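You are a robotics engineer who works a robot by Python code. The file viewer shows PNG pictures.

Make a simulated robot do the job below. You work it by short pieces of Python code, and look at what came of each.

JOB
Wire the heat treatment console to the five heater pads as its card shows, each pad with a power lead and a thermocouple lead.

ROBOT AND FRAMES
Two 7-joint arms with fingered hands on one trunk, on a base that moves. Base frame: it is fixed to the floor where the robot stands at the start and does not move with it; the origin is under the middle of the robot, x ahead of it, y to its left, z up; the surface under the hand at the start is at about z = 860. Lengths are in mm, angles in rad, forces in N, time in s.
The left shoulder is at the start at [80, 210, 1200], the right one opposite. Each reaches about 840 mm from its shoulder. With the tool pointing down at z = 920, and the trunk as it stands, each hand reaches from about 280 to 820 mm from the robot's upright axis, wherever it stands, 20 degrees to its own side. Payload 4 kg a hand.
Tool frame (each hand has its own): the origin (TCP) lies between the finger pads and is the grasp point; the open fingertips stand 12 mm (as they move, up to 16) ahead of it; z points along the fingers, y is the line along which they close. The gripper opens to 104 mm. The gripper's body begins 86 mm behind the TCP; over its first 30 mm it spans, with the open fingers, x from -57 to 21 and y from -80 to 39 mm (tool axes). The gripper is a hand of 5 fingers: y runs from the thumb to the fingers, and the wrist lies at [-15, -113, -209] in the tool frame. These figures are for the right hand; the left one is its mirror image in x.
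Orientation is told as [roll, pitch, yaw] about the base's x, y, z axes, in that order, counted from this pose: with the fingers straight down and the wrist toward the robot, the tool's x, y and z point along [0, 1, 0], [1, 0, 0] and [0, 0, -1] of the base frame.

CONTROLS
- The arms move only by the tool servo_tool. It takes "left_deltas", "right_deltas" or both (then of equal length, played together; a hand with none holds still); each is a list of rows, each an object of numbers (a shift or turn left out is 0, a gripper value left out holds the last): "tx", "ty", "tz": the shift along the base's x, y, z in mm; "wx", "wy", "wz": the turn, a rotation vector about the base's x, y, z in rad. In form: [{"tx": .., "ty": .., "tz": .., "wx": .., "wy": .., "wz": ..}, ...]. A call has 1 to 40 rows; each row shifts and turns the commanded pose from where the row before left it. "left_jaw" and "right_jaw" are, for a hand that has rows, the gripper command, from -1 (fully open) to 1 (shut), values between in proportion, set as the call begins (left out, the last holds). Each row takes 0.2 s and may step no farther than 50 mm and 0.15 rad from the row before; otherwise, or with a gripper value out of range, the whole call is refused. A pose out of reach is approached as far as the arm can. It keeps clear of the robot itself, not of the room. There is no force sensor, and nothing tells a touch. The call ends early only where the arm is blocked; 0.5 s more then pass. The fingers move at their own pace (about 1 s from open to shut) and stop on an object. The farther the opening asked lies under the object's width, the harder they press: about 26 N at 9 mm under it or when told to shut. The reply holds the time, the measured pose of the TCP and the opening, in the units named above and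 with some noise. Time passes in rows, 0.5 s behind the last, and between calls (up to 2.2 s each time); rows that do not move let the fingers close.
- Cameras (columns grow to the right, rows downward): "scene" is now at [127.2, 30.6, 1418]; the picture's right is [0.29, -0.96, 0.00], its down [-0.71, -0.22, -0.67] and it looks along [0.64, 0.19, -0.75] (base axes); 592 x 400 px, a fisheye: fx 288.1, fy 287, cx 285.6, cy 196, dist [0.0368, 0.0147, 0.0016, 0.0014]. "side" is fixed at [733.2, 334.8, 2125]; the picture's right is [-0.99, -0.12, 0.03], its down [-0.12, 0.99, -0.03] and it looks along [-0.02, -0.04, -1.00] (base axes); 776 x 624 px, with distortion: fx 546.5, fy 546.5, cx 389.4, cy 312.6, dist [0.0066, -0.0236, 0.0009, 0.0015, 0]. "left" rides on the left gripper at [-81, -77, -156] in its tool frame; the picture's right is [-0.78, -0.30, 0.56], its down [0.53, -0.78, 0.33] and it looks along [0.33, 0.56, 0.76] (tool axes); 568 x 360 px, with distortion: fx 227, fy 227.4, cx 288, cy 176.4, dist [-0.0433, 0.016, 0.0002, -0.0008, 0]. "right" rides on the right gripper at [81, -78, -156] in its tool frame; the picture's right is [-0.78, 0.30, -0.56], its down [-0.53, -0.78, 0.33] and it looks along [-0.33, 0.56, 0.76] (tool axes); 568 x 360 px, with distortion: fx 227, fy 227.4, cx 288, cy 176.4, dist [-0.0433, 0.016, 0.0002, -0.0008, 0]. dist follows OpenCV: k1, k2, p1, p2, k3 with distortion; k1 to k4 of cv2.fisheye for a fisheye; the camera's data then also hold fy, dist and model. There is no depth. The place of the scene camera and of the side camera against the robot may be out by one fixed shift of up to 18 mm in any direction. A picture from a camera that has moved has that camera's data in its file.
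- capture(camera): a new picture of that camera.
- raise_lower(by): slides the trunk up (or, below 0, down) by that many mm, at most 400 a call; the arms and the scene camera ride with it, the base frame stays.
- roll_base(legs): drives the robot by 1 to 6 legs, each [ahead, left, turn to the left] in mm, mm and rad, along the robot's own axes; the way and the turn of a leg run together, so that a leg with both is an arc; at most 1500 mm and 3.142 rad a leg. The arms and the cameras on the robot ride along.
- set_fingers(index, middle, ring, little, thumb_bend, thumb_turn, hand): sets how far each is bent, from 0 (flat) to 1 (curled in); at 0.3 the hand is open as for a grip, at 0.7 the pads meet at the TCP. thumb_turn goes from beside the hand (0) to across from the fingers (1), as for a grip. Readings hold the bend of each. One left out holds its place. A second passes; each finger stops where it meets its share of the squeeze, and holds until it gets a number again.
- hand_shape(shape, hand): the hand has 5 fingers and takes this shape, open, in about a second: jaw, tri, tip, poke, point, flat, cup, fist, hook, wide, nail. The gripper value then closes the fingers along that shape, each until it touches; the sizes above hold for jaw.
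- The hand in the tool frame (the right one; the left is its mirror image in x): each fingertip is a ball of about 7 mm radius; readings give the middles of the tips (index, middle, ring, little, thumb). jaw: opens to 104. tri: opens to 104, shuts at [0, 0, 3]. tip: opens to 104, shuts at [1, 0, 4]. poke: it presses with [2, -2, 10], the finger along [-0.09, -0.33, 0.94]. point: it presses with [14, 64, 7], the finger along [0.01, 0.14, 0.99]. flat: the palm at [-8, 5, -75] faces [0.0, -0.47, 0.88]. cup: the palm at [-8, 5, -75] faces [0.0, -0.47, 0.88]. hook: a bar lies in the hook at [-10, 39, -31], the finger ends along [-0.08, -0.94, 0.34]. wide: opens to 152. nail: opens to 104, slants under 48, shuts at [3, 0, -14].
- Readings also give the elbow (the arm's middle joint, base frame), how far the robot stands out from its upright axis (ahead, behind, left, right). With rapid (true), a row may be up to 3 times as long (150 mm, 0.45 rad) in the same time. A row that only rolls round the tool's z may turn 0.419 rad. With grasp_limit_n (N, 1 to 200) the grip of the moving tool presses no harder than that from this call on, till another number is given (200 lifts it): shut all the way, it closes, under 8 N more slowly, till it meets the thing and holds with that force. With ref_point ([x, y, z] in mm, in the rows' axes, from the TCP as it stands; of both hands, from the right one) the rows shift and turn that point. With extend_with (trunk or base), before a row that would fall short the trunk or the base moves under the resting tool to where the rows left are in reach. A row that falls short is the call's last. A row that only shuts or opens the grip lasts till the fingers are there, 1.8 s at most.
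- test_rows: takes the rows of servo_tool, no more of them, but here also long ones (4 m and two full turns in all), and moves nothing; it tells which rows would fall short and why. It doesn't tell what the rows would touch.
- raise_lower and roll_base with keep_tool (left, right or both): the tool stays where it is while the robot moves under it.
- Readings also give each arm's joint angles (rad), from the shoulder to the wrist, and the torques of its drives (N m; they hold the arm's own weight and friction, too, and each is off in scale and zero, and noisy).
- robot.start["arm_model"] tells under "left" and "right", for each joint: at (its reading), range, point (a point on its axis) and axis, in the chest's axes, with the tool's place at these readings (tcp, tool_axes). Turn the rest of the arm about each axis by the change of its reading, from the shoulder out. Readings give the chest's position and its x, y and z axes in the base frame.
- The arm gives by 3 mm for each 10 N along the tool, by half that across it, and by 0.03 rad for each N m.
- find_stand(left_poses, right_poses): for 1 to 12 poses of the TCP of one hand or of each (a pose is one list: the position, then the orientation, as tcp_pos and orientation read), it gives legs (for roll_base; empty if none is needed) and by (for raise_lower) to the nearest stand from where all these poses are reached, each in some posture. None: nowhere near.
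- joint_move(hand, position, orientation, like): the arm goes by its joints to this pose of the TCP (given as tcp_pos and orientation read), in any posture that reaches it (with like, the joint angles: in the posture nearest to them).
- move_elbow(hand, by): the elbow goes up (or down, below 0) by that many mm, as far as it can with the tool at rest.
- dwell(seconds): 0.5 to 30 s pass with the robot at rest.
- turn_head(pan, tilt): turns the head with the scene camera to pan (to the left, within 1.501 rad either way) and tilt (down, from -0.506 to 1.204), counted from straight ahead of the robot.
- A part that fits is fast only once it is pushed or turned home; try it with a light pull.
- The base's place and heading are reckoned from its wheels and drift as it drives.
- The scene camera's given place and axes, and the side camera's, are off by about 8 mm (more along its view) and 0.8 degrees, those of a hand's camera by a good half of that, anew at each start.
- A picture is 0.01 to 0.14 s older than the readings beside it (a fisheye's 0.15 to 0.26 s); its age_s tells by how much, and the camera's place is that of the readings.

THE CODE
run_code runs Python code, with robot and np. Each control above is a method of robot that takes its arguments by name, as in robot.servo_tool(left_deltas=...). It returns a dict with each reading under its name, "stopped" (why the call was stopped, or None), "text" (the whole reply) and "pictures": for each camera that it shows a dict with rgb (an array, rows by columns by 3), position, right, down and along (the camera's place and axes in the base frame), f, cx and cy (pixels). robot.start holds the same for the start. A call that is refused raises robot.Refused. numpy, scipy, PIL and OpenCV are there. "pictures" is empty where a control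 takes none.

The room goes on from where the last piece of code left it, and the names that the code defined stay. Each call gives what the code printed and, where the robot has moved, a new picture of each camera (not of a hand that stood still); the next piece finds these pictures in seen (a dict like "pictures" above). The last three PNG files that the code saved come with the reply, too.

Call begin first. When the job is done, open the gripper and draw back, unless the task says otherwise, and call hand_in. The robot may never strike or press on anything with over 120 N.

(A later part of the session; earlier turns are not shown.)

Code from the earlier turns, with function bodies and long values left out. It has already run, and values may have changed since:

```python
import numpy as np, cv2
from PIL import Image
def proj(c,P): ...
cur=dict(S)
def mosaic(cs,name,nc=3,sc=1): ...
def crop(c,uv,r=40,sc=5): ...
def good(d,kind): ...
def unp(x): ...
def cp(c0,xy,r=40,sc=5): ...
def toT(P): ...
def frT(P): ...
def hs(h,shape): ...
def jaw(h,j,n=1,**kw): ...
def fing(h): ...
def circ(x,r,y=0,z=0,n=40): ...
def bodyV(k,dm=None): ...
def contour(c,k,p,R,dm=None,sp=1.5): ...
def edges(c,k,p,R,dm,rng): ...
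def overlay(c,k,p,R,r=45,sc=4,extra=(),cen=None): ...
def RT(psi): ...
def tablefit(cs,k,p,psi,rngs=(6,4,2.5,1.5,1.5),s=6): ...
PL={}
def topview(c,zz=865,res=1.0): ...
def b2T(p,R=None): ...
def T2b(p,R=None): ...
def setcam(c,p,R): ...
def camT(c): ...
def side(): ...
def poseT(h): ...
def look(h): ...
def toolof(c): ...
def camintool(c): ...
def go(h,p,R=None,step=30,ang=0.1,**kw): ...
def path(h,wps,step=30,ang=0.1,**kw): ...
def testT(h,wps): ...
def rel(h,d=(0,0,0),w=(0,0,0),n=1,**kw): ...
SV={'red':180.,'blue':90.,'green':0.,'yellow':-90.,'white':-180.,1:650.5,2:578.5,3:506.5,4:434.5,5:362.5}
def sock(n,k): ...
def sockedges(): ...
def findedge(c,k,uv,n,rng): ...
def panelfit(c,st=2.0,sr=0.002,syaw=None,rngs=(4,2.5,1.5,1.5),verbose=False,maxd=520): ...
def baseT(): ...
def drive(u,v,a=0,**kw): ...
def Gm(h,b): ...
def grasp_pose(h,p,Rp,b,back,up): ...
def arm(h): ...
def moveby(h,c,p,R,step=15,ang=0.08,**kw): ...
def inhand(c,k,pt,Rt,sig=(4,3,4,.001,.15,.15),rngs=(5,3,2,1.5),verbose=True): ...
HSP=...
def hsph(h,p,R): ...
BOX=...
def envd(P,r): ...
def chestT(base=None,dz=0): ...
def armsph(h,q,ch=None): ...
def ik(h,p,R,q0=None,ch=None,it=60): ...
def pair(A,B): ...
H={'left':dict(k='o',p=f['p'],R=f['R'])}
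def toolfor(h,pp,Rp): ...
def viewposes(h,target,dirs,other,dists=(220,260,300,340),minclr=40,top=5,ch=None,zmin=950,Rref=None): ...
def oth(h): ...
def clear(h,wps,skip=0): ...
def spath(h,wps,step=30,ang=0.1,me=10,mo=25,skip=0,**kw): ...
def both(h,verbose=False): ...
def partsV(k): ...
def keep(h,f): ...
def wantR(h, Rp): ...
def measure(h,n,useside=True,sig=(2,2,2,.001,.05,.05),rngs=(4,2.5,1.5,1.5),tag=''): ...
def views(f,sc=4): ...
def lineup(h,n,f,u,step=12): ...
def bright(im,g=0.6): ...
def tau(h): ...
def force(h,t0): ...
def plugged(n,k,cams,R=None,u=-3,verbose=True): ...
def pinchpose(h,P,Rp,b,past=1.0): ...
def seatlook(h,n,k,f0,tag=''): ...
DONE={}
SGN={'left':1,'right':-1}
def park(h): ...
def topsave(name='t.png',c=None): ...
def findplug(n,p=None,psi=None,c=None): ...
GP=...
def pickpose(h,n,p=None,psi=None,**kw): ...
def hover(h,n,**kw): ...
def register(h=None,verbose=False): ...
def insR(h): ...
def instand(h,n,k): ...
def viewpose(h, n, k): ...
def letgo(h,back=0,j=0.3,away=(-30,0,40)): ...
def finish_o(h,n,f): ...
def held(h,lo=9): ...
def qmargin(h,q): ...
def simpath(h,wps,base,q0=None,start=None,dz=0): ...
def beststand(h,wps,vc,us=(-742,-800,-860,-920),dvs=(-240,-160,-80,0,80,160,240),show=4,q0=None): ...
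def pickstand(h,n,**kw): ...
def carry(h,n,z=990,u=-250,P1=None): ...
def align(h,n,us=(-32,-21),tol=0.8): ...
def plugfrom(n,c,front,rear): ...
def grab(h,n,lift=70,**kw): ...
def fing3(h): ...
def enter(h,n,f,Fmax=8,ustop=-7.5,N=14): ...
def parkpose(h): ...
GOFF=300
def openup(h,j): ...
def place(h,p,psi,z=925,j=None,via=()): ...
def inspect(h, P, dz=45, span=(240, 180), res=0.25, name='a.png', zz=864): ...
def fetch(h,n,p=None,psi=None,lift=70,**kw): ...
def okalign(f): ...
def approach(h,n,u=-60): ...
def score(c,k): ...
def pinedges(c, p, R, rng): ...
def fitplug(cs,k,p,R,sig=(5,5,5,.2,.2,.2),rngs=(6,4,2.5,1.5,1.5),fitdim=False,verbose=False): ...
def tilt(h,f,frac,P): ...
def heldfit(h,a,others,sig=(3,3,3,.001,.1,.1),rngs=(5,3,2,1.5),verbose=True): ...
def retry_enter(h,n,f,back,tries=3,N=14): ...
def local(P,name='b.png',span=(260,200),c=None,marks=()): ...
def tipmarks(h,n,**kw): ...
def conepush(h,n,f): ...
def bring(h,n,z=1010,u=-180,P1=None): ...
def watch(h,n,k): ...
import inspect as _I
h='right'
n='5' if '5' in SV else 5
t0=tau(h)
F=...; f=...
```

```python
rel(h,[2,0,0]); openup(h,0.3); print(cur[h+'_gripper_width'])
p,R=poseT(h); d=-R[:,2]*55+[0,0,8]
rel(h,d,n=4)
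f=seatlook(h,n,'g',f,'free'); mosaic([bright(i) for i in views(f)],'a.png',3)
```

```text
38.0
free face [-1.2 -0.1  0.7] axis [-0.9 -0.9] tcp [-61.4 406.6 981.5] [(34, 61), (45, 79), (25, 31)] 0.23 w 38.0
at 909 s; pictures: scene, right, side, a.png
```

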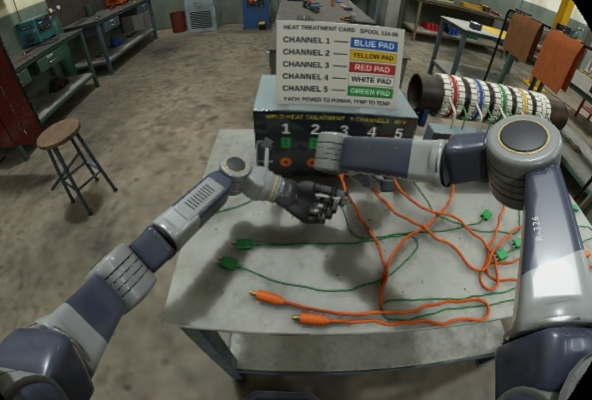

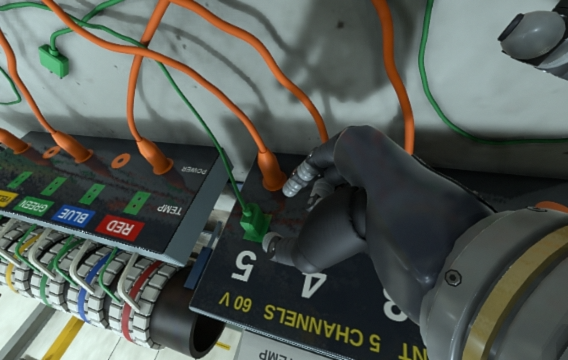

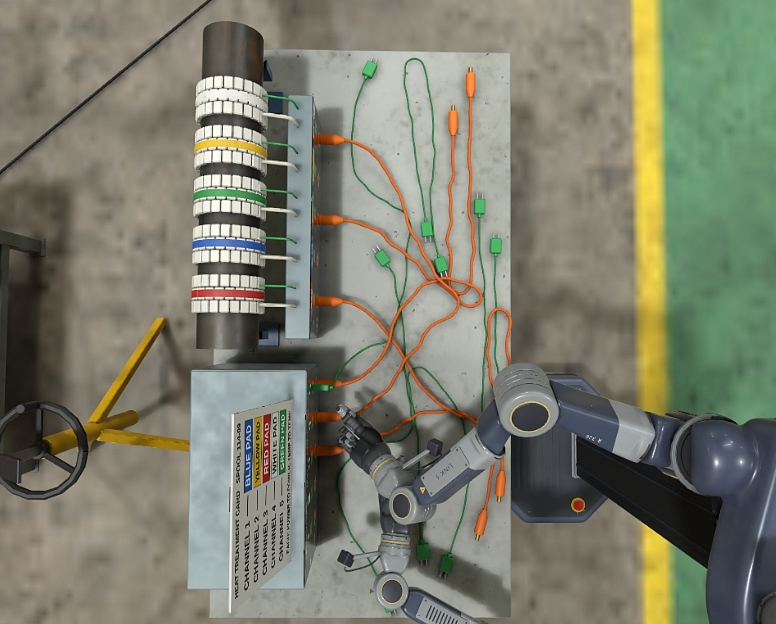

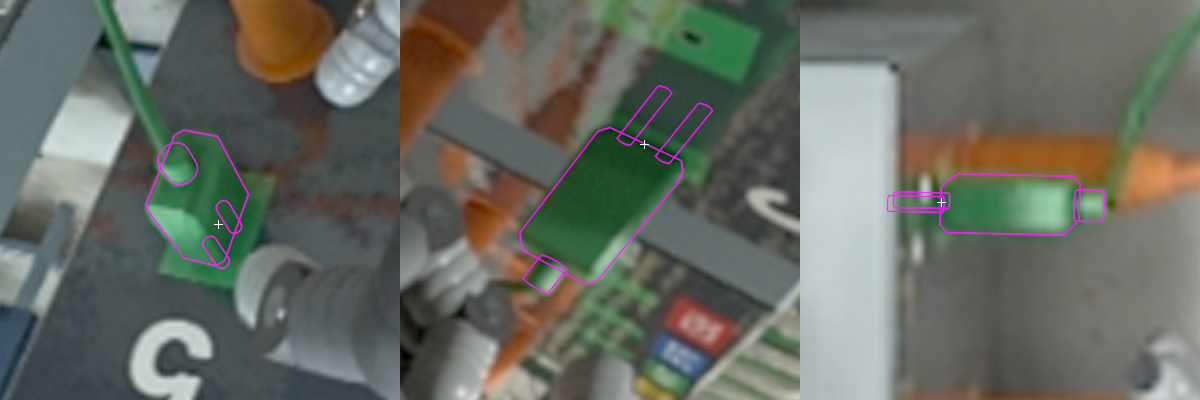

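```python
DONE[(5,'g')]='g1a'
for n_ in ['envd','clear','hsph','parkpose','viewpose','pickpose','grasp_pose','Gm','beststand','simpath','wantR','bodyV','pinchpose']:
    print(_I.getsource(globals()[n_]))
print(GOFF,SGN,DONE)
c=look('left'); uv=proj(c,sock(5,'g')); Image.fromarray(bright(crop(c,uv,30,12),0.5)).save('b.png') if isinstance(crop(c,uv,30,12),np.ndarray) else None
park('right'); park('left'); topsave()
```

```text
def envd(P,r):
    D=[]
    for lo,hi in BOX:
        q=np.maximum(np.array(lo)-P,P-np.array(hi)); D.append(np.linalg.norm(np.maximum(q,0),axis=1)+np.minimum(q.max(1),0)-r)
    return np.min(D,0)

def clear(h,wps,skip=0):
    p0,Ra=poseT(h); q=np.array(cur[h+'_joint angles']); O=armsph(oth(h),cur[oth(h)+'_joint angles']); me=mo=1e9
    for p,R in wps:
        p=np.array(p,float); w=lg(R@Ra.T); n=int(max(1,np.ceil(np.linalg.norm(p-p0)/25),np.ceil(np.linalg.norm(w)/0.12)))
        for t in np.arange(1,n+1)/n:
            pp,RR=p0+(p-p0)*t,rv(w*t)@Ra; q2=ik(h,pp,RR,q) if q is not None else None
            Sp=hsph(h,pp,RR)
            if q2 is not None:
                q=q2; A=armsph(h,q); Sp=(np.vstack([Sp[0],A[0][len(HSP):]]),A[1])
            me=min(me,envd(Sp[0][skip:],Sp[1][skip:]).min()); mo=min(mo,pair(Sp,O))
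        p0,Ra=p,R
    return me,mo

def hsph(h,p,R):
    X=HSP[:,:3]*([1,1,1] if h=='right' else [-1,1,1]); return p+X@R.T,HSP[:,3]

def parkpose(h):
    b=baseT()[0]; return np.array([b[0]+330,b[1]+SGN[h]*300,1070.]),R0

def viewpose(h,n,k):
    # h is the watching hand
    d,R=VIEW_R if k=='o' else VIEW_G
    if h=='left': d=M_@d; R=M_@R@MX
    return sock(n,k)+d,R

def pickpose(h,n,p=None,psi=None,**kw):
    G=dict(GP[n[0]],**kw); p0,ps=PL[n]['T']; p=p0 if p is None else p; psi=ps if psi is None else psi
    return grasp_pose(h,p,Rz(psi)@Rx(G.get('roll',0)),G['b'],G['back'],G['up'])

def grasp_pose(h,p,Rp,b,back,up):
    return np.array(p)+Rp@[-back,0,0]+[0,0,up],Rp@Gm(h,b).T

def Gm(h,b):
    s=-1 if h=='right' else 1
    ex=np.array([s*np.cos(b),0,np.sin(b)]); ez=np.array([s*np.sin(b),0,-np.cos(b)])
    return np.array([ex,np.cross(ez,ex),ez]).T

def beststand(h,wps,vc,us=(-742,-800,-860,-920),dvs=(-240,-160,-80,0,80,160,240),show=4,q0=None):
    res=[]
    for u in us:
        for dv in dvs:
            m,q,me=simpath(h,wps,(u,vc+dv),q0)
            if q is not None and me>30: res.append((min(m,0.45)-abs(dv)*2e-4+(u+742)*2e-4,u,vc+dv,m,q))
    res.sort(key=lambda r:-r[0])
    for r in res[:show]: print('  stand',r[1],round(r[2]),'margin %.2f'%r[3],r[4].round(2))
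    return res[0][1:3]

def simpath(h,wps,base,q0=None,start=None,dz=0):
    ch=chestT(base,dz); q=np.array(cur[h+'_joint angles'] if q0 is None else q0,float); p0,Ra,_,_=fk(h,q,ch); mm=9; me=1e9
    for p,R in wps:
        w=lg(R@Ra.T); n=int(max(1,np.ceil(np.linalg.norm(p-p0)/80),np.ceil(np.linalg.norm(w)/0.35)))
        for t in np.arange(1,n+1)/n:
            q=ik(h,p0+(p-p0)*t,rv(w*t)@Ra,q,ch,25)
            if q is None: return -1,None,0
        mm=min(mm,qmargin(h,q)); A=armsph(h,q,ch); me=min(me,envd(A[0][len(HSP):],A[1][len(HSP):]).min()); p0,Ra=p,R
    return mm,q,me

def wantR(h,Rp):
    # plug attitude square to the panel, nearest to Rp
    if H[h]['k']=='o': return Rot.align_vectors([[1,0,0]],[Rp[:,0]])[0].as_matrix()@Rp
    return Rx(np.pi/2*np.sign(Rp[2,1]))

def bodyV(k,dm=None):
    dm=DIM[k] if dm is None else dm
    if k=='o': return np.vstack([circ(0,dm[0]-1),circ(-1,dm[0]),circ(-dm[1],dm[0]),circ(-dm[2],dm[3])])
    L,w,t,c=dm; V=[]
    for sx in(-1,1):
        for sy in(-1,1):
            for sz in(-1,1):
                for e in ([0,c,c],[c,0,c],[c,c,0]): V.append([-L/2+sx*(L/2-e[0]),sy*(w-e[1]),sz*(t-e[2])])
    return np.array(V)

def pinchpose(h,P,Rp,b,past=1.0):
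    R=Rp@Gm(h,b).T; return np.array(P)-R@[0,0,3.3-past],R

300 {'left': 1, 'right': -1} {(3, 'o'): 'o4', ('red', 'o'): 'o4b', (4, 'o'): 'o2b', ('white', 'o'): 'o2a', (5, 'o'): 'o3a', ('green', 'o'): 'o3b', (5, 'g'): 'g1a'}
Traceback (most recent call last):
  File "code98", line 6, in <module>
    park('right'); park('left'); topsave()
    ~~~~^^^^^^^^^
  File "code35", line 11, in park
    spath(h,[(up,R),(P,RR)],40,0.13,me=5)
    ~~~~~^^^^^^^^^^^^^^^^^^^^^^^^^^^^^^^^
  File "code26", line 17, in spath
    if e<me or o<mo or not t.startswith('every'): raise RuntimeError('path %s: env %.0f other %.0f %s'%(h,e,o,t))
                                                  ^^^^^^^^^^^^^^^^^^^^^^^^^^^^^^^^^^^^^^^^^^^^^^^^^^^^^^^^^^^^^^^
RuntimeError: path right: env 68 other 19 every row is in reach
at 909 s; pictures: scene, side, b.png
```

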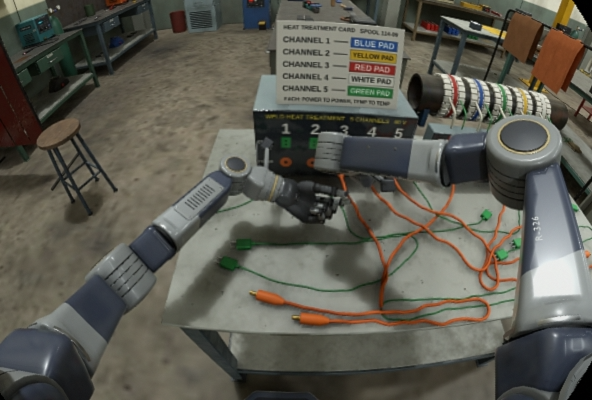

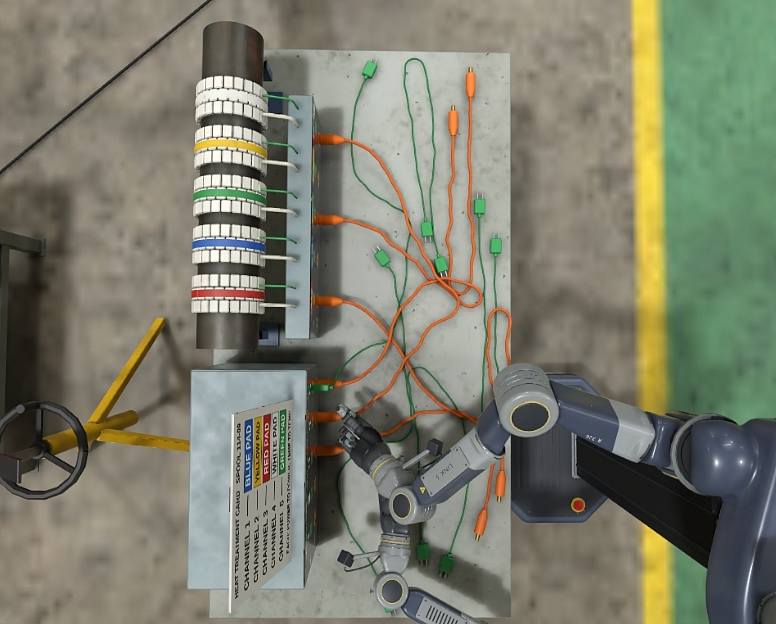

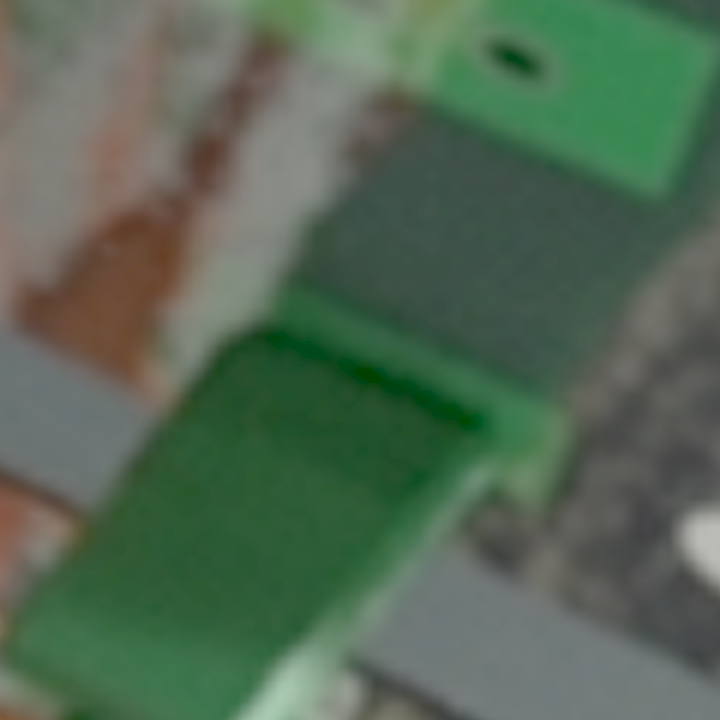

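```python
def unwatch(h):
    p,R=poseT(h); spath(h,[(p+[-40,SGN[h]*140,40],R)],35,0.12,mo=15); park(h)
unwatch('left'); park('right'); topsave()
print(BOX)
```

```text
[([-439, -408, 820], [260, 888, 860]), ([0, -225, 860], [70, 258, 1030]), ([0, 321, 860], [270, 728, 1070]), ([25, 385, 1070], [110, 715, 1300]), ([25, -330, 860], [230, 300, 1130])]
at 920 s; pictures: scene, right, left, side, t.png
```

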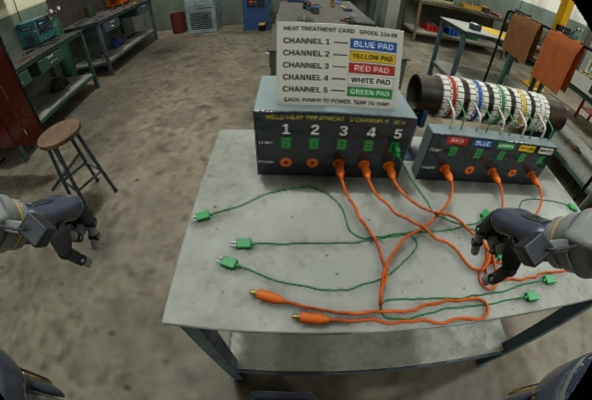

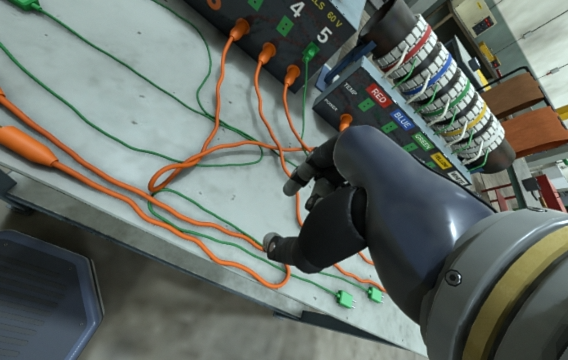

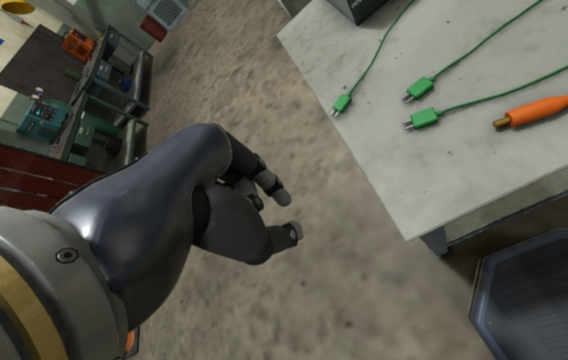

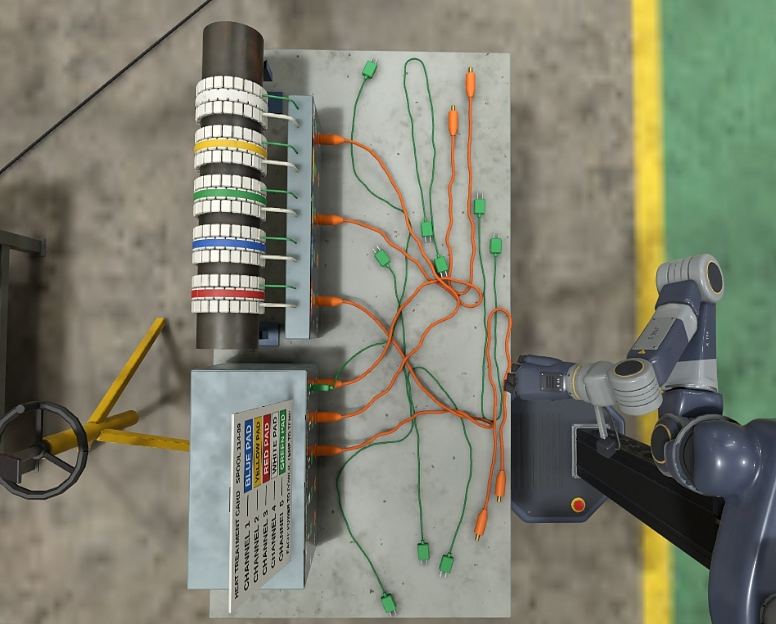

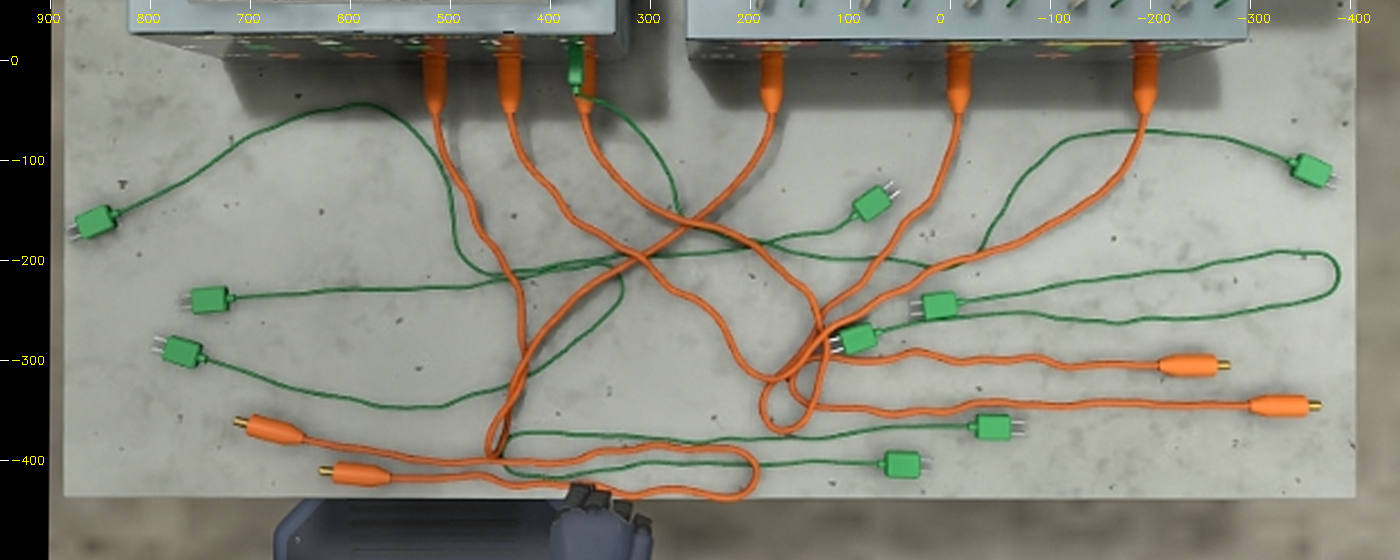

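```python
def boxd(S,lo,hi):
    P,r=S; q=np.maximum(np.array(lo)-P,P-np.array(hi)); return (np.linalg.norm(np.maximum(q,0),axis=1)+np.minimum(q.max(1),0)-r)
print(HSP.round(0))
for hh in ('left','right'):
  for nm,(pp,pR) in dict(ins=grasp_pose(hh,sock('blue','o')+[-7,0,0],np.eye(3),GP['o']['b'],29,3.4),cone=pinchpose(hh,sock('blue','o')+[-46,0,0],np.eye(3),np.radians(45))).items():
    S=hsph(hh,pp,pR); s=sock('red','g')
    d=boxd(S,s+[-44,-7,-13],s+[0,7,13]); d2=boxd(S,s+[-80,-5,-40],s+[-44,5,3]); print(hh,nm,d.min().round(),d.argmin(),d2.min().round(),d2.argmin())
print(PL)
```

```text
-0.993,  0.117,  0.   ],
       [ 0.   ,  0.   ,  1.   ]]), 'dm': array([11. , 39. , 55. ,  5.2]), 'sd': array([0.492, 0.246, 0.01 , 0.001, 0.001, 0.017]), 'n': [(42, 43)], 'med': np.float64(0.041211573680743276), 'psi': np.float64(-1.4536526660604536), 'T': (array([-304.603, -261.136,  871.   ]), np.float64(-1.5694526660604535))}, 'o2a': {'p': array([ 845.828, -138.496,  871.   ]), 'R': array([[ 0.351,  0.936,  0.   ],
       [-0.936,  0.351, -0.   ],
       [-0.   ,  0.   ,  1.   ]]), 'dm': array([11. , 39. , 55. ,  5.2]), 'sd': array([0.512, 0.246, 0.01 , 0.001, 0.001, 0.016]), 'n': [(41, 43)], 'med': np.float64(0.04674467735309098), 'psi': np.float64(-1.2118852387706924), 'T': (array([ -80.602, -206.74 ,  871.   ]), np.float64(-1.1209138669853196))}, 'o2b': {'p': array([847.161, -37.088, 871.   ]), 'R': array([[ 0.337,  0.942,  0.   ],
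       [-0.942,  0.337, -0.   ],
       [-0.   ,  0.   ,  1.   ]]), 'dm': array([11. , 39. , 55. ,  5.2]), 'sd': array([0.498, 0.246, 0.01 , 0.001, 0.001, 0.017]), 'n': [(41, 43)], 'med': np.float64(0.04731427641056423), 'psi': np.float64(-1.2275551829592668), 'T': (array([ -66.032, -129.754,  871.   ]), np.float64(-1.3069397615341445))}, 'o3a': {'p': array([821.58 ,  82.311, 871.   ]), 'R': array([[ 0.122,  0.992,  0.   ],
       [-0.992,  0.122, -0.   ],
       [-0.   , -0.   ,  1.   ]]), 'dm': array([11. , 39. , 55. ,  5.2]), 'sd': array([0.503, 0.257, 0.01 , 0.001, 0.001, 0.018]), 'n': [(40, 43)], 'med': np.float64(0.030345617802566824), 'psi': np.float64(-1.4482419289606676), 'T': (array([-78.574, -10.221, 871.   ]), np.float64(-1.566997009954932))}, 'o3b': {'p': array([850.304, 176.214, 871.   ]), 'R': array([[ 0.121,  0.993, -0.   ],
       [-0.993,  0.121,  0.   ],
       [ 0.   ,  0.   ,  1.   ]]), 'dm': array([11. , 39. , 55. ,  5.2]), 'sd': array([0.487, 0.271, 0.01 , 0.001, 0.001, 0.019]), 'n': [(41, 43)], 'med': np.float64(0.18510891143752575), 'psi': np.float64(-1.4496101839878999), 'T': (array([-107.475,   14.748,  871.   ]), np.float64(-1.2328276134962062))}, 'o4a': {'p': array([523.143, 640.903, 871.   ]), 'R': array([[-0.49 , -0.872, -0.   ],
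       [ 0.872, -0.49 ,  0.   ],
       [-0.   , -0.   ,  1.   ]]), 'dm': array([11. , 39. , 55. ,  5.2]), 'sd': array([0.471, 0.238, 0.01 , 0.001, 0.001, 0.016]), 'n': [(42, 44)], 'med': np.float64(0.0485506993267231), 'psi': np.float64(2.082942052637944), 'T': (array([-310.269,  579.07 ,  871.   ]), np.float64(1.967142052637944))}, 'o4b': {'p': array([515.891, 740.127, 871.   ]), 'R': array([[-0.493, -0.87 , -0.   ],
       [ 0.87 , -0.493,  0.   ],
       [-0.   ,  0.   ,  1.   ]]), 'dm': array([11. , 39. , 55. ,  5.2]), 'sd': array([0.484, 0.235, 0.01 , 0.001, 0.001, 0.016]), 'n': [(43, 45)], 'med': np.float64(0.05911349518859384), 'psi': np.float64(2.0864599918107096), 'T': (array([-309.695,  222.088,  871.   ]), np.float64(-1.9990056263445366))}, 'o5a': {'p': array([421.297, 661.549, 871.   ]), 'R': array([[-0.074, -0.997, -0.   ],
       [ 0.997, -0.074,  0.   ],
       [-0.   ,  0.   ,  1.   ]]), 'dm': array([11. , 39. , 55. ,  5.2]), 'sd': array([0.46 , 0.242, 0.01 , 0.001, 0.001, 0.017]), 'n': [(42, 44)], 'med': np.float64(0.057916369418638786), 'psi': np.float64(1.6444081624412303), 'T': (array([-409.047,  611.345,  871.   ]), np.float64(1.5286081624412304))}, 'o5b': {'p': array([454.801, 753.983, 871.   ]), 'R': array([[-0.069, -0.998, -0.   ],
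       [ 0.998, -0.069,  0.   ],
       [-0.   , -0.   ,  1.   ]]), 'dm': array([11. , 39. , 55. ,  5.2]), 'sd': array([0.448, 0.236, 0.01 , 0.001, 0.001, 0.016]), 'n': [(44, 45)], 'med': np.float64(0.04452083196066319), 'psi': np.float64(1.6397216491644266), 'T': (array([-365.087,  699.289,  871.   ]), np.float64(1.5239216491644267))}, 'g1a': {'p': array([ 816.502, -249.554,  866.7  ]), 'R': array([[ 0.101,  0.995,  0.   ],
       [-0.995,  0.101, -0.   ],
       [-0.   , -0.   ,  1.   ]]), 'dm': array([33.5, 11.9,  6.7,  1.9]), 'sd': array([0.57 , 0.321, 0.01 , 0.001, 0.001, 0.031]), 'n': [(31, 34)], 'med': np.float64(0.15198204453055178), 'psi': np.float64(-1.4691926515325247), 'T': (array([-53.206,  83.311, 866.7  ]), np.float64(-0.8850229434538494))}, 'g1b': {'p': array([ 766.723, -165.395,  866.7  ]), 'R': array([[ 0.116,  0.993, -0.   ],
       [-0.993,  0.116, -0.   ],
       [-0.   ,  0.   ,  1.   ]]), 'dm': array([33.5, 11.9,  6.7,  1.9]), 'sd': array([0.484, 0.33 , 0.01 , 0.001, 0.001, 0.034]), 'n': [(32, 34)], 'med': np.float64(0.13379398397162479), 'psi': np.float64(-1.4546323040659837), 'T': (array([-106.305, -376.   ,  866.7  ]), np.float64(-1.4472874322623792))}, 'g2a': {'p': array([680.072, 113.774, 866.7  ]), 'R': array([[-0.14, -0.99, -0.  ],
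       [ 0.99, -0.14,  0.  ],
       [-0.  , -0.  ,  1.  ]]), 'dm': array([33.5, 11.9,  6.7,  1.9]), 'sd': array([0.456, 0.321, 0.01 , 0.001, 0.001, 0.032]), 'n': [(31, 33)], 'med': np.float64(0.09611536527064257), 'psi': np.float64(1.710772130100874), 'T': (array([-215.296,   37.339,  866.7  ]), np.float64(1.5949721301008741))}, 'g2b': {'p': array([626.455, 196.825, 866.7  ]), 'R': array([[-0.141, -0.99 , -0.   ],
       [ 0.99 , -0.141,  0.   ],
       [-0.   , -0.   ,  1.   ]]), 'dm': array([33.5, 11.9,  6.7,  1.9]), 'sd': array([0.427, 0.317, 0.01 , 0.001, 0.001, 0.032]), 'n': [(31, 33)], 'med': np.float64(0.06441737856571292), 'psi': np.float64(1.7127450032943958), 'T': (array([-258.958,  126.03 ,  866.7  ]), np.float64(1.596945003294396))}, 'g3a': {'p': array([540.571,  -0.856, 866.7  ]), 'R': array([[ 0.087,  0.996, -0.   ],
       [-0.996,  0.087,  0.   ],
       [ 0.   ,  0.   ,  1.   ]]), 'dm': array([33.5, 11.9,  6.7,  1.9]), 'sd': array([0.452, 0.315, 0.01 , 0.001, 0.001, 0.033]), 'n': [(32, 34)], 'med': np.float64(0.0682658586777076), 'psi': np.float64(-1.4832852806689536), 'T': (array([-367.107,  -60.404,  866.7  ]), np.float64(-1.5990852806689535))}, 'g3b': {'p': array([492.776,  85.048, 866.7  ]), 'R': array([[ 0.089,  0.996,  0.   ],
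       [-0.996,  0.089,  0.   ],
       [ 0.   , -0.   ,  1.   ]]), 'dm': array([33.5, 11.9,  6.7,  1.9]), 'sd': array([0.425, 0.315, 0.01 , 0.001, 0.001, 0.033]), 'n': [(32, 34)], 'med': np.float64(0.04623155209582427), 'psi': np.float64(-1.4818779607928598), 'T': (array([-404.656,   30.447,  866.7  ]), np.float64(-1.5976779607928597))}, 'g4a': {'p': array([745.659, 607.821, 866.7  ]), 'R': array([[-0.127, -0.992,  0.   ],
       [ 0.992, -0.127,  0.   ],
       [ 0.   ,  0.   ,  1.   ]]), 'dm': array([33.5, 11.9,  6.7,  1.9]), 'sd': array([0.412, 0.332, 0.01 , 0.001, 0.001, 0.031]), 'n': [(32, 34)], 'med': np.float64(0.16616388570421722), 'psi': np.float64(1.6985767198116797), 'T': (array([-93.555, 520.717, 866.7  ]), np.float64(1.6098206556350034))}, 'g4b': {'p': array([695.994, 692.129, 866.7  ]), 'R': array([[-0.116, -0.993, -0.   ],
       [ 0.993, -0.116, -0.   ],
       [ 0.   , -0.   ,  1.   ]]), 'dm': array([33.5, 11.9,  6.7,  1.9]), 'sd': array([0.458, 0.312, 0.01 , 0.001, 0.001, 0.03 ]), 'n': [(32, 35)], 'med': np.float64(0.09040679992833427), 'psi': np.float64(1.686888386687961), 'T': (array([-169.41 ,  870.05 ,  866.699]), np.float64(1.9586590085158515))}, 'g5a': {'p': array([661.623, 594.964, 866.7  ]), 'R': array([[-0.129, -0.992, -0.   ],
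       [ 0.992, -0.129, -0.   ],
       [ 0.   , -0.   ,  1.   ]]), 'dm': array([33.5, 11.9,  6.7,  1.9]), 'sd': array([0.422, 0.344, 0.01 , 0.001, 0.001, 0.035]), 'n': [(32, 34)], 'med': np.float64(0.2031653471853844), 'psi': np.float64(1.700337090275328), 'T': (array([-240.963,  766.296,  866.697]), np.float64(1.5787017355144957))}, 'g5b': {'p': array([609.338, 678.812, 866.7  ]), 'R': array([[-0.208, -0.978, -0.   ],
       [ 0.978, -0.208, -0.   ],
       [ 0.   , -0.   ,  1.   ]]), 'dm': array([33.5, 11.9,  6.7,  1.9]), 'sd': array([0.485, 0.321, 0.01 , 0.001, 0.001, 0.031]), 'n': [(33, 35)], 'med': np.float64(0.1923286329987981), 'psi': np.float64(1.780573596990969), 'T': (array([-292.591,  821.106,  866.698]), np.float64(1.7018566853476162))}}
at 920 s; pictures: none, as the robot has not moved
```

```python
print(HSP.round(0))
for hh in ('left','right'):
  for nm,(pp,pR) in dict(ins=grasp_pose(hh,sock('blue','o')+[-7,0,0],np.eye(3),GP['o']['b'],29,3.4),cone=pinchpose(hh,sock('blue','o')+[-46,0,0],np.eye(3),np.radians(45))).items():
    S=hsph(hh,pp,pR); s=sock('red','g')
    d=boxd(S,s+[-44,-7,-13],s+[0,7,13]); d2=boxd(S,s+[-80,-5,-40],s+[-44,5,3]); print(hh,nm,d.min().round(),d.argmin(),d2.min().round(),d2.argmin())
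```

```text
[[   0.   18.    3.    9.]
 [   0.  -20.    3.    9.]
 [   9.   25.  -20.   10.]
 [  -9.   25.  -20.   10.]
 [   8.   35.  -45.   12.]
 [  -9.   35.  -45.   12.]
 [  10.   25.  -80.   14.]
 [ -10.   25.  -80.   14.]
 [ -30.   22.  -80.   14.]
 [ -46.   18.  -85.   13.]
 [ -27.   25.  -42.   12.]
 [ -42.   18.  -48.   11.]
 [ -38.   -5.  -60.   10.]
 [   0.  -25.  -15.   11.]
 [   0.  -40.  -35.   14.]
 [   5.  -45.  -65.   22.]
 [ -17.  -10. -100.   38.]
 [ -17.  -40. -120.   38.]
 [ -15.  -65. -146.   38.]
 [ -15.  -90. -179.   40.]
 [ -15. -113. -209.   54.]
 [  81.  -78. -156.   26.]
 [  45.  -72. -153.   14.]]
left ins 24.0 15 18.0 15
left cone 44.0 14 22.0 15
right ins 36.0 5 38.0 4
right cone 45.0 5 38.0 5
at 920 s; pictures: none, as the robot has not moved
```

```python
def push_g(h,n,f,N=18):
    rel(h,[0.5,0,0],grasp_limit_n=N); t0=tau(h); steps=[-f['e'][0]-13.0,4,3]
    for st in steps:
        rel(h,[st,0,0],n=3); held(h,7); f=measure(h,n,sig=(3,1.5,1.5,.001,.04,.04)); keep(h,f); F=force(h,t0); print('  F',F.round(1))
        if f['e'][0]<-13.8 and (F[0]>4.5 or st!=steps[0]): mosaic([bright(i) for i in views(f)],'a.png',3); f['ok']=False; return f
    f['t0']=t0; f['ok']=f['e'][0]>-11; mosaic([bright(i) for i in views(f)],'a.png',3); return f
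def seat_g(h,n,f):
    t0=f['t0']
    for st in (4,3,3,3,3,2,2):
        rel(h,[st,0,0],n=3); held(h,7); f=seatlook(h,n,'g',f); F=force(h,t0); print('  F',F.round(1))
        if F[0]>19 or (F[0]>16.5 and f['e'][0]>-3.2): break
    for i in range(5):
        rel(h,[-min(7,max(1.5,(F[0]+3)/2)),0,0],n=3); F=force(h,t0)
        if F[0]<-2.5 or (f['e'][0]<-4.5 and F[0]<3): break
    print('  pull %.1f'%F[0]); 
    if F[0]<0: rel(h,[2,0,0])
    openup(h,0.3); p,R=poseT(h); rel(h,-R[:,2]*55+[0,0,8],n=4)
    f=seatlook(h,n,'g',f,'free'); c=look(oth(h))
    mosaic([bright(i) for i in views(f)]+[bright(crop(c,proj(c,sock(n,'g')+[-10,0,0]),40,5),0.5)],'a.png',4)
    if f['e'][0]>-2.3: DONE[(n,'g')]=H[h]['n']
    print(DONE); return f
h='right'; n='red'
fetch(h,'g4a',(-132,65),-55,lift=60,N=14)
```

```text
g4a at [-133.9   64.4  866.7] psi -54 [(31, 33)] 0.07
  stand -742 336 margin 0.45 [ 0.91  1.16 -1.83  1.62  0.15 -0.94  0.36]
  stand -800 336 margin 0.69 [ 0.76  1.18 -1.74  1.38  0.25 -0.83  0.29]
base (array([-739.187,  337.675]), np.float64(-0.00025877152332560993))
registered right [1.  1.9] 1.5 263
right q [0.939, 1.232, -1.758, 1.717, 0.272, -0.997, 0.276] elbow [-508. -110. 1103.] wrist [-322.  123. 1071.] tcp [-146.1   79.8  912.6]
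  own view [-133.4   63.6  866.7] -54.0 [(69, 74)] 0.13
  own view [-133.3   63.9  866.7] -55.1 [(71, 74)] 0.14
  tcp off [-0.5  1.6  1.1] in hand [-13.5  -1.3  19.1]
   tip 27.5 [-0.6, 21.3, 3.6]  [-1.0, -21.9, 3.0]
   tip 21.5 [-0.1, 16.7, 4.8]  [-0.3, -18.8, 3.2]
at 932 s; pictures: scene, right, left, side, a.png
```

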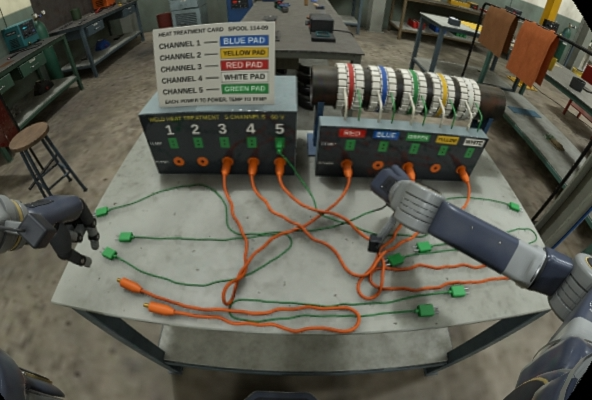

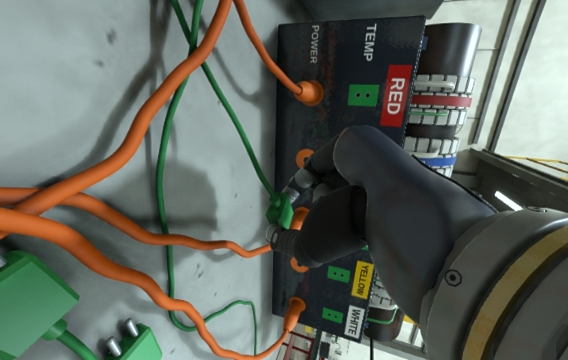

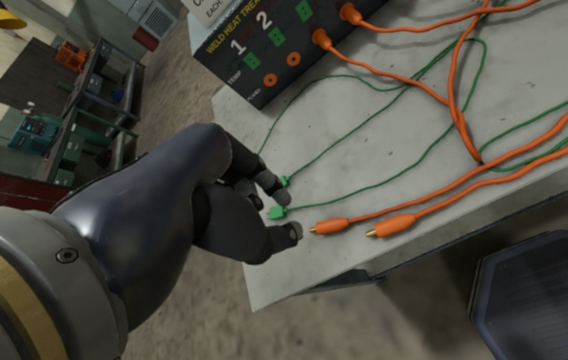

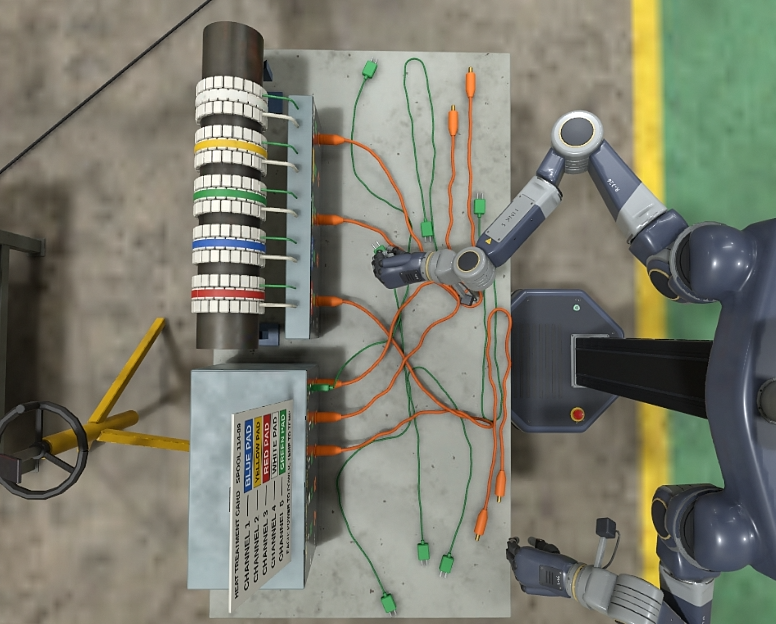

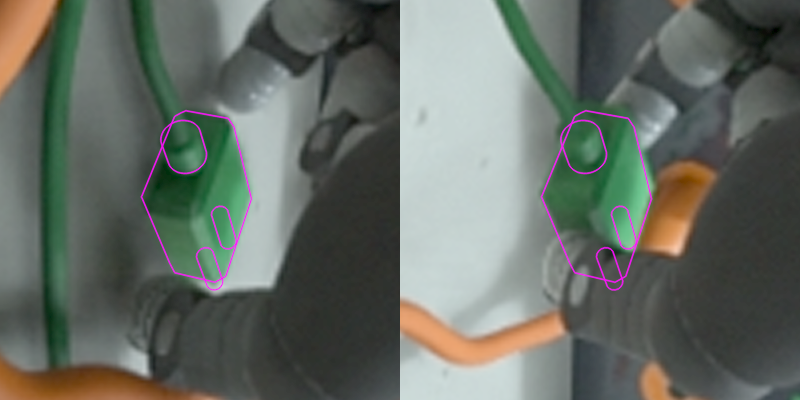

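```python
f=bring(h,n,z=1000,u=-140); fing3(h)
```

```text
tip 21.4 [0.62, 1.0, 1.0, 1.0, 0.61, 1.0] [[-0.1, 16.7, 4.8], [-8.0, -2.0, -59.3], [-25.2, -4.2, -65.5], [-37.6, -5.9, -69.9], [-2.0, -18.3, 2.7]]
base (array([-741.297,  381.219]), np.float64(0.003275963238208071))
base (array([-747.795,  474.234]), np.float64(0.007275963238208061))
registered left [0.9 0.9] -0.3 93
tip 20.6 [0.61, 1.0, 1.0, 1.0, 0.61, 1.0] [[-0.1, 16.7, 4.8], [-8.0, -2.0, -59.3], [-25.2, -4.2, -65.5], [-37.6, -5.9, -69.9], [-0.3, -17.6, 3.1]]
registered left [ 0.3 -0.5] -0.7 93
right q [0.382, 1.662, -2.112, 1.257, 0.895, -1.285, -1.204] elbow [-396.  139. 1237.] wrist [-220.  340. 1095.] tcp [-83.5 183.3 973.2]
 face [-62.5   0.6  -1.1] tip [-47.5   1.1  -1. ] ang [-0.7 -0.4  1.9] in hand [-12.6  -1.2  16.9] [-0.725 -0.039  0.688] tcp [-83.4 183.5 973. ] [(55, 76), (50, 68), (19, 30)] 0.27 w 20.5
 face [-30.7  -1.4   0.4] tip [-15.8  -1.3  -0.7] ang [-0.9  4.2  0.5] in hand [-12.1  -1.   16.2] [-0.731  0.038  0.682] tcp [-50.6 182.1 974.8] [(50, 75), (31, 74), (21, 31)] 0.23 w 20.6
 face [-20.6   0.9   0.9] tip [-5.6  0.8  1.2] ang [ 1.7 -1.3 -0.4] in hand [-11.5  -1.5  15.9] [-0.726  0.013  0.687] tcp [-39.8 184.8 973.6] [(46, 76), (33, 77), (20, 31)] 0.29 w 20.5
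 face [-20.3   0.4   0.4] tip [-5.3  0.3  1. ] ang [ 1.6 -2.2 -0.5] in hand [-11.3  -2.   15.7] [-0.726 -0.005  0.687] tcp [-39.2 184.3 972.6] [(47, 76), (33, 77), (20, 30)] 0.30 w 20.5
 face [-20.8  -0.3  -0.5] tip [-5.8 -0.4  0.1] ang [ 1.2 -2.2 -0.5] in hand [-11.3  -2.2  15.5] [-0.726 -0.003  0.688] tcp [-39.5 183.4 971.5] [(47, 76), (34, 76), (19, 30)] 0.30 w 20.5
   tip 20.5 [1.4, 15.9, 3.9]  [0.3, -18.9, 3.6]
at 955 s; pictures: scene, right, left, side, a.png
```

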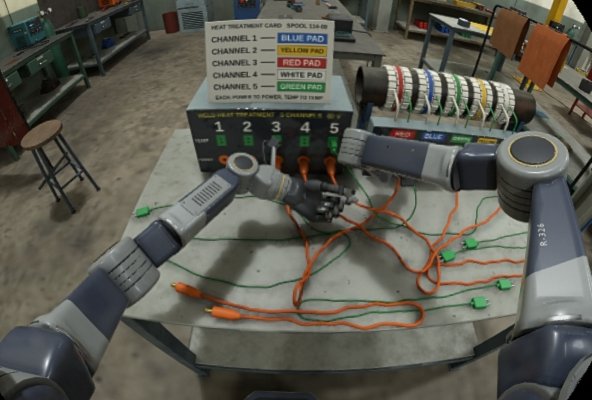

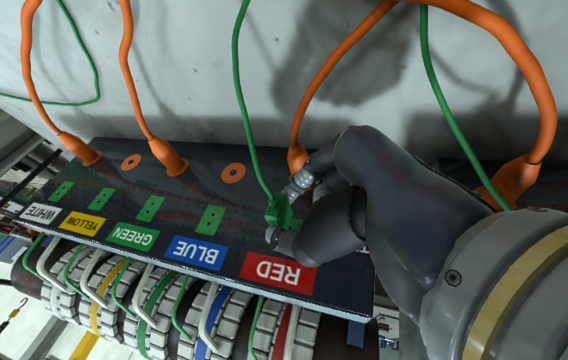

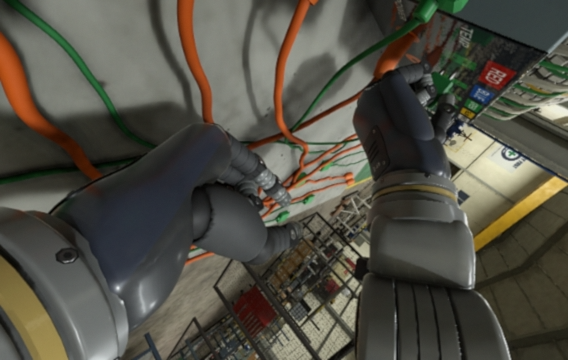

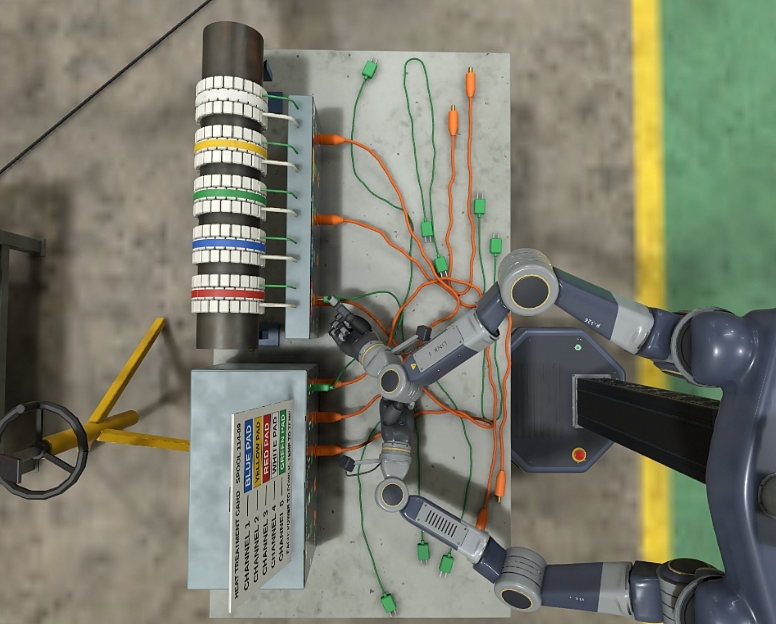

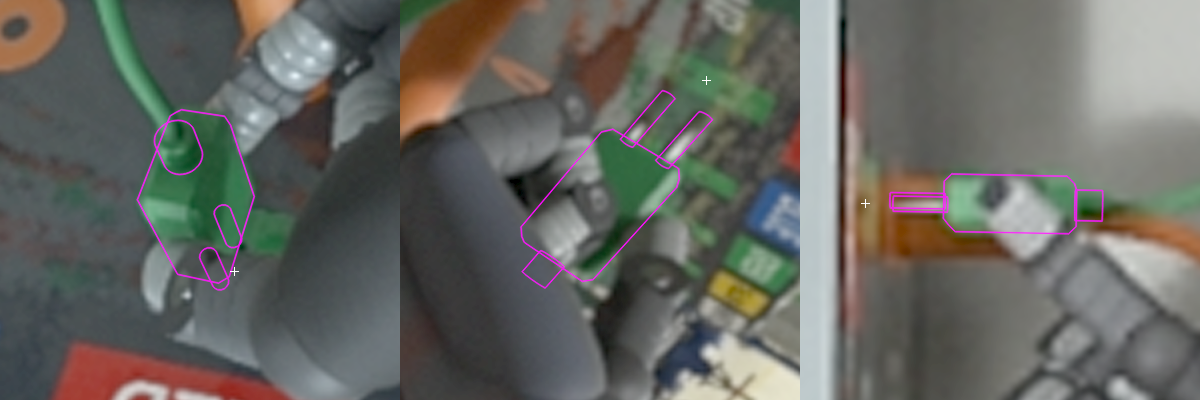

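```python
f=push_g(h,n,f,N=17)
if f['ok']: f=seat_g(h,n,f)
```

```text
face [-13.1   0.8  -0.8] tip [ 1.9  0.4 -0.2] ang [ 1.6 -2.4 -1.4] in hand [-11.5  -0.5  16.4] [-0.715 -0.006  0.699] tcp [-32.7 185.  972.8] [(46, 76), (16, 78), (20, 30)] 0.25 w 21.4
  F [ 1.4  0.2 -1. ]
 face [-11.1   0.9   0.2] tip [3.9 0.6 1.1] ang [ 0.8 -3.2 -1.1] in hand [-11.1  -1.2  16. ] [-0.717 -0.021  0.696] tcp [-30.1 185.  973.2] [(46, 76), (19, 78), (20, 30)] 0.26 w 21.7
  F [ 3.   0.1 -0.9]
 face [-9.   0.7  0.7] tip [6.  0.2 1.4] ang [-0.9 -2.6 -2. ] in hand [-9.9 -1.5 15.2] [-0.708 -0.011  0.706] tcp [-26.5 185.1 973.5] [(50, 76), (13, 79), (22, 30)] 0.30 w 21.2
  F [3.3 0.  0.1]
panelfit: nothing
 face [-8.7  0.5  0.6] axis [-1.4  3.1] tcp [-24.9 185.1 973. ] [(54, 77), (11, 79), (23, 30)] 0.29 w 20.7
  F [ 8.7 -0.4 -3.1]
panelfit: nothing
 face [-7.4  0.5  0.5] axis [-1.3  3.2] tcp [-22.8 185.3 973. ] [(56, 77), (10, 79), (22, 30)] 0.29 w 21.1
  F [13.   0.  -3.1]
panelfit: nothing
 face [-6.7  0.2  0.1] axis [-1.3  2.9] tcp [-21.6 185.3 972.8] [(56, 78), (10, 80), (22, 30)] 0.31 w 21.2
  F [15.4  1.2 -2.2]
 face [-5.8  0.2 -0.4] axis [-0.7  2.2] tcp [-20.  185.7 972.7] [(57, 78), (8, 80), (19, 30)] 0.29 w 21.2
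  F [19.8  0.2 -3.6]
  pull -3.0
free face [-4.7  0.1  0.5] axis [0.1 4.4] tcp [-60.8 225.5 980.9] [(38, 63), (45, 80), (29, 30)] 0.19 w 36.7
{(3, 'o'): 'o4', ('red', 'o'): 'o4b', (4, 'o'): 'o2b', ('white', 'o'): 'o2a', (5, 'o'): 'o3a', ('green', 'o'): 'o3b', (5, 'g'): 'g1a'}
at 967 s; pictures: scene, right, side, a.png
```

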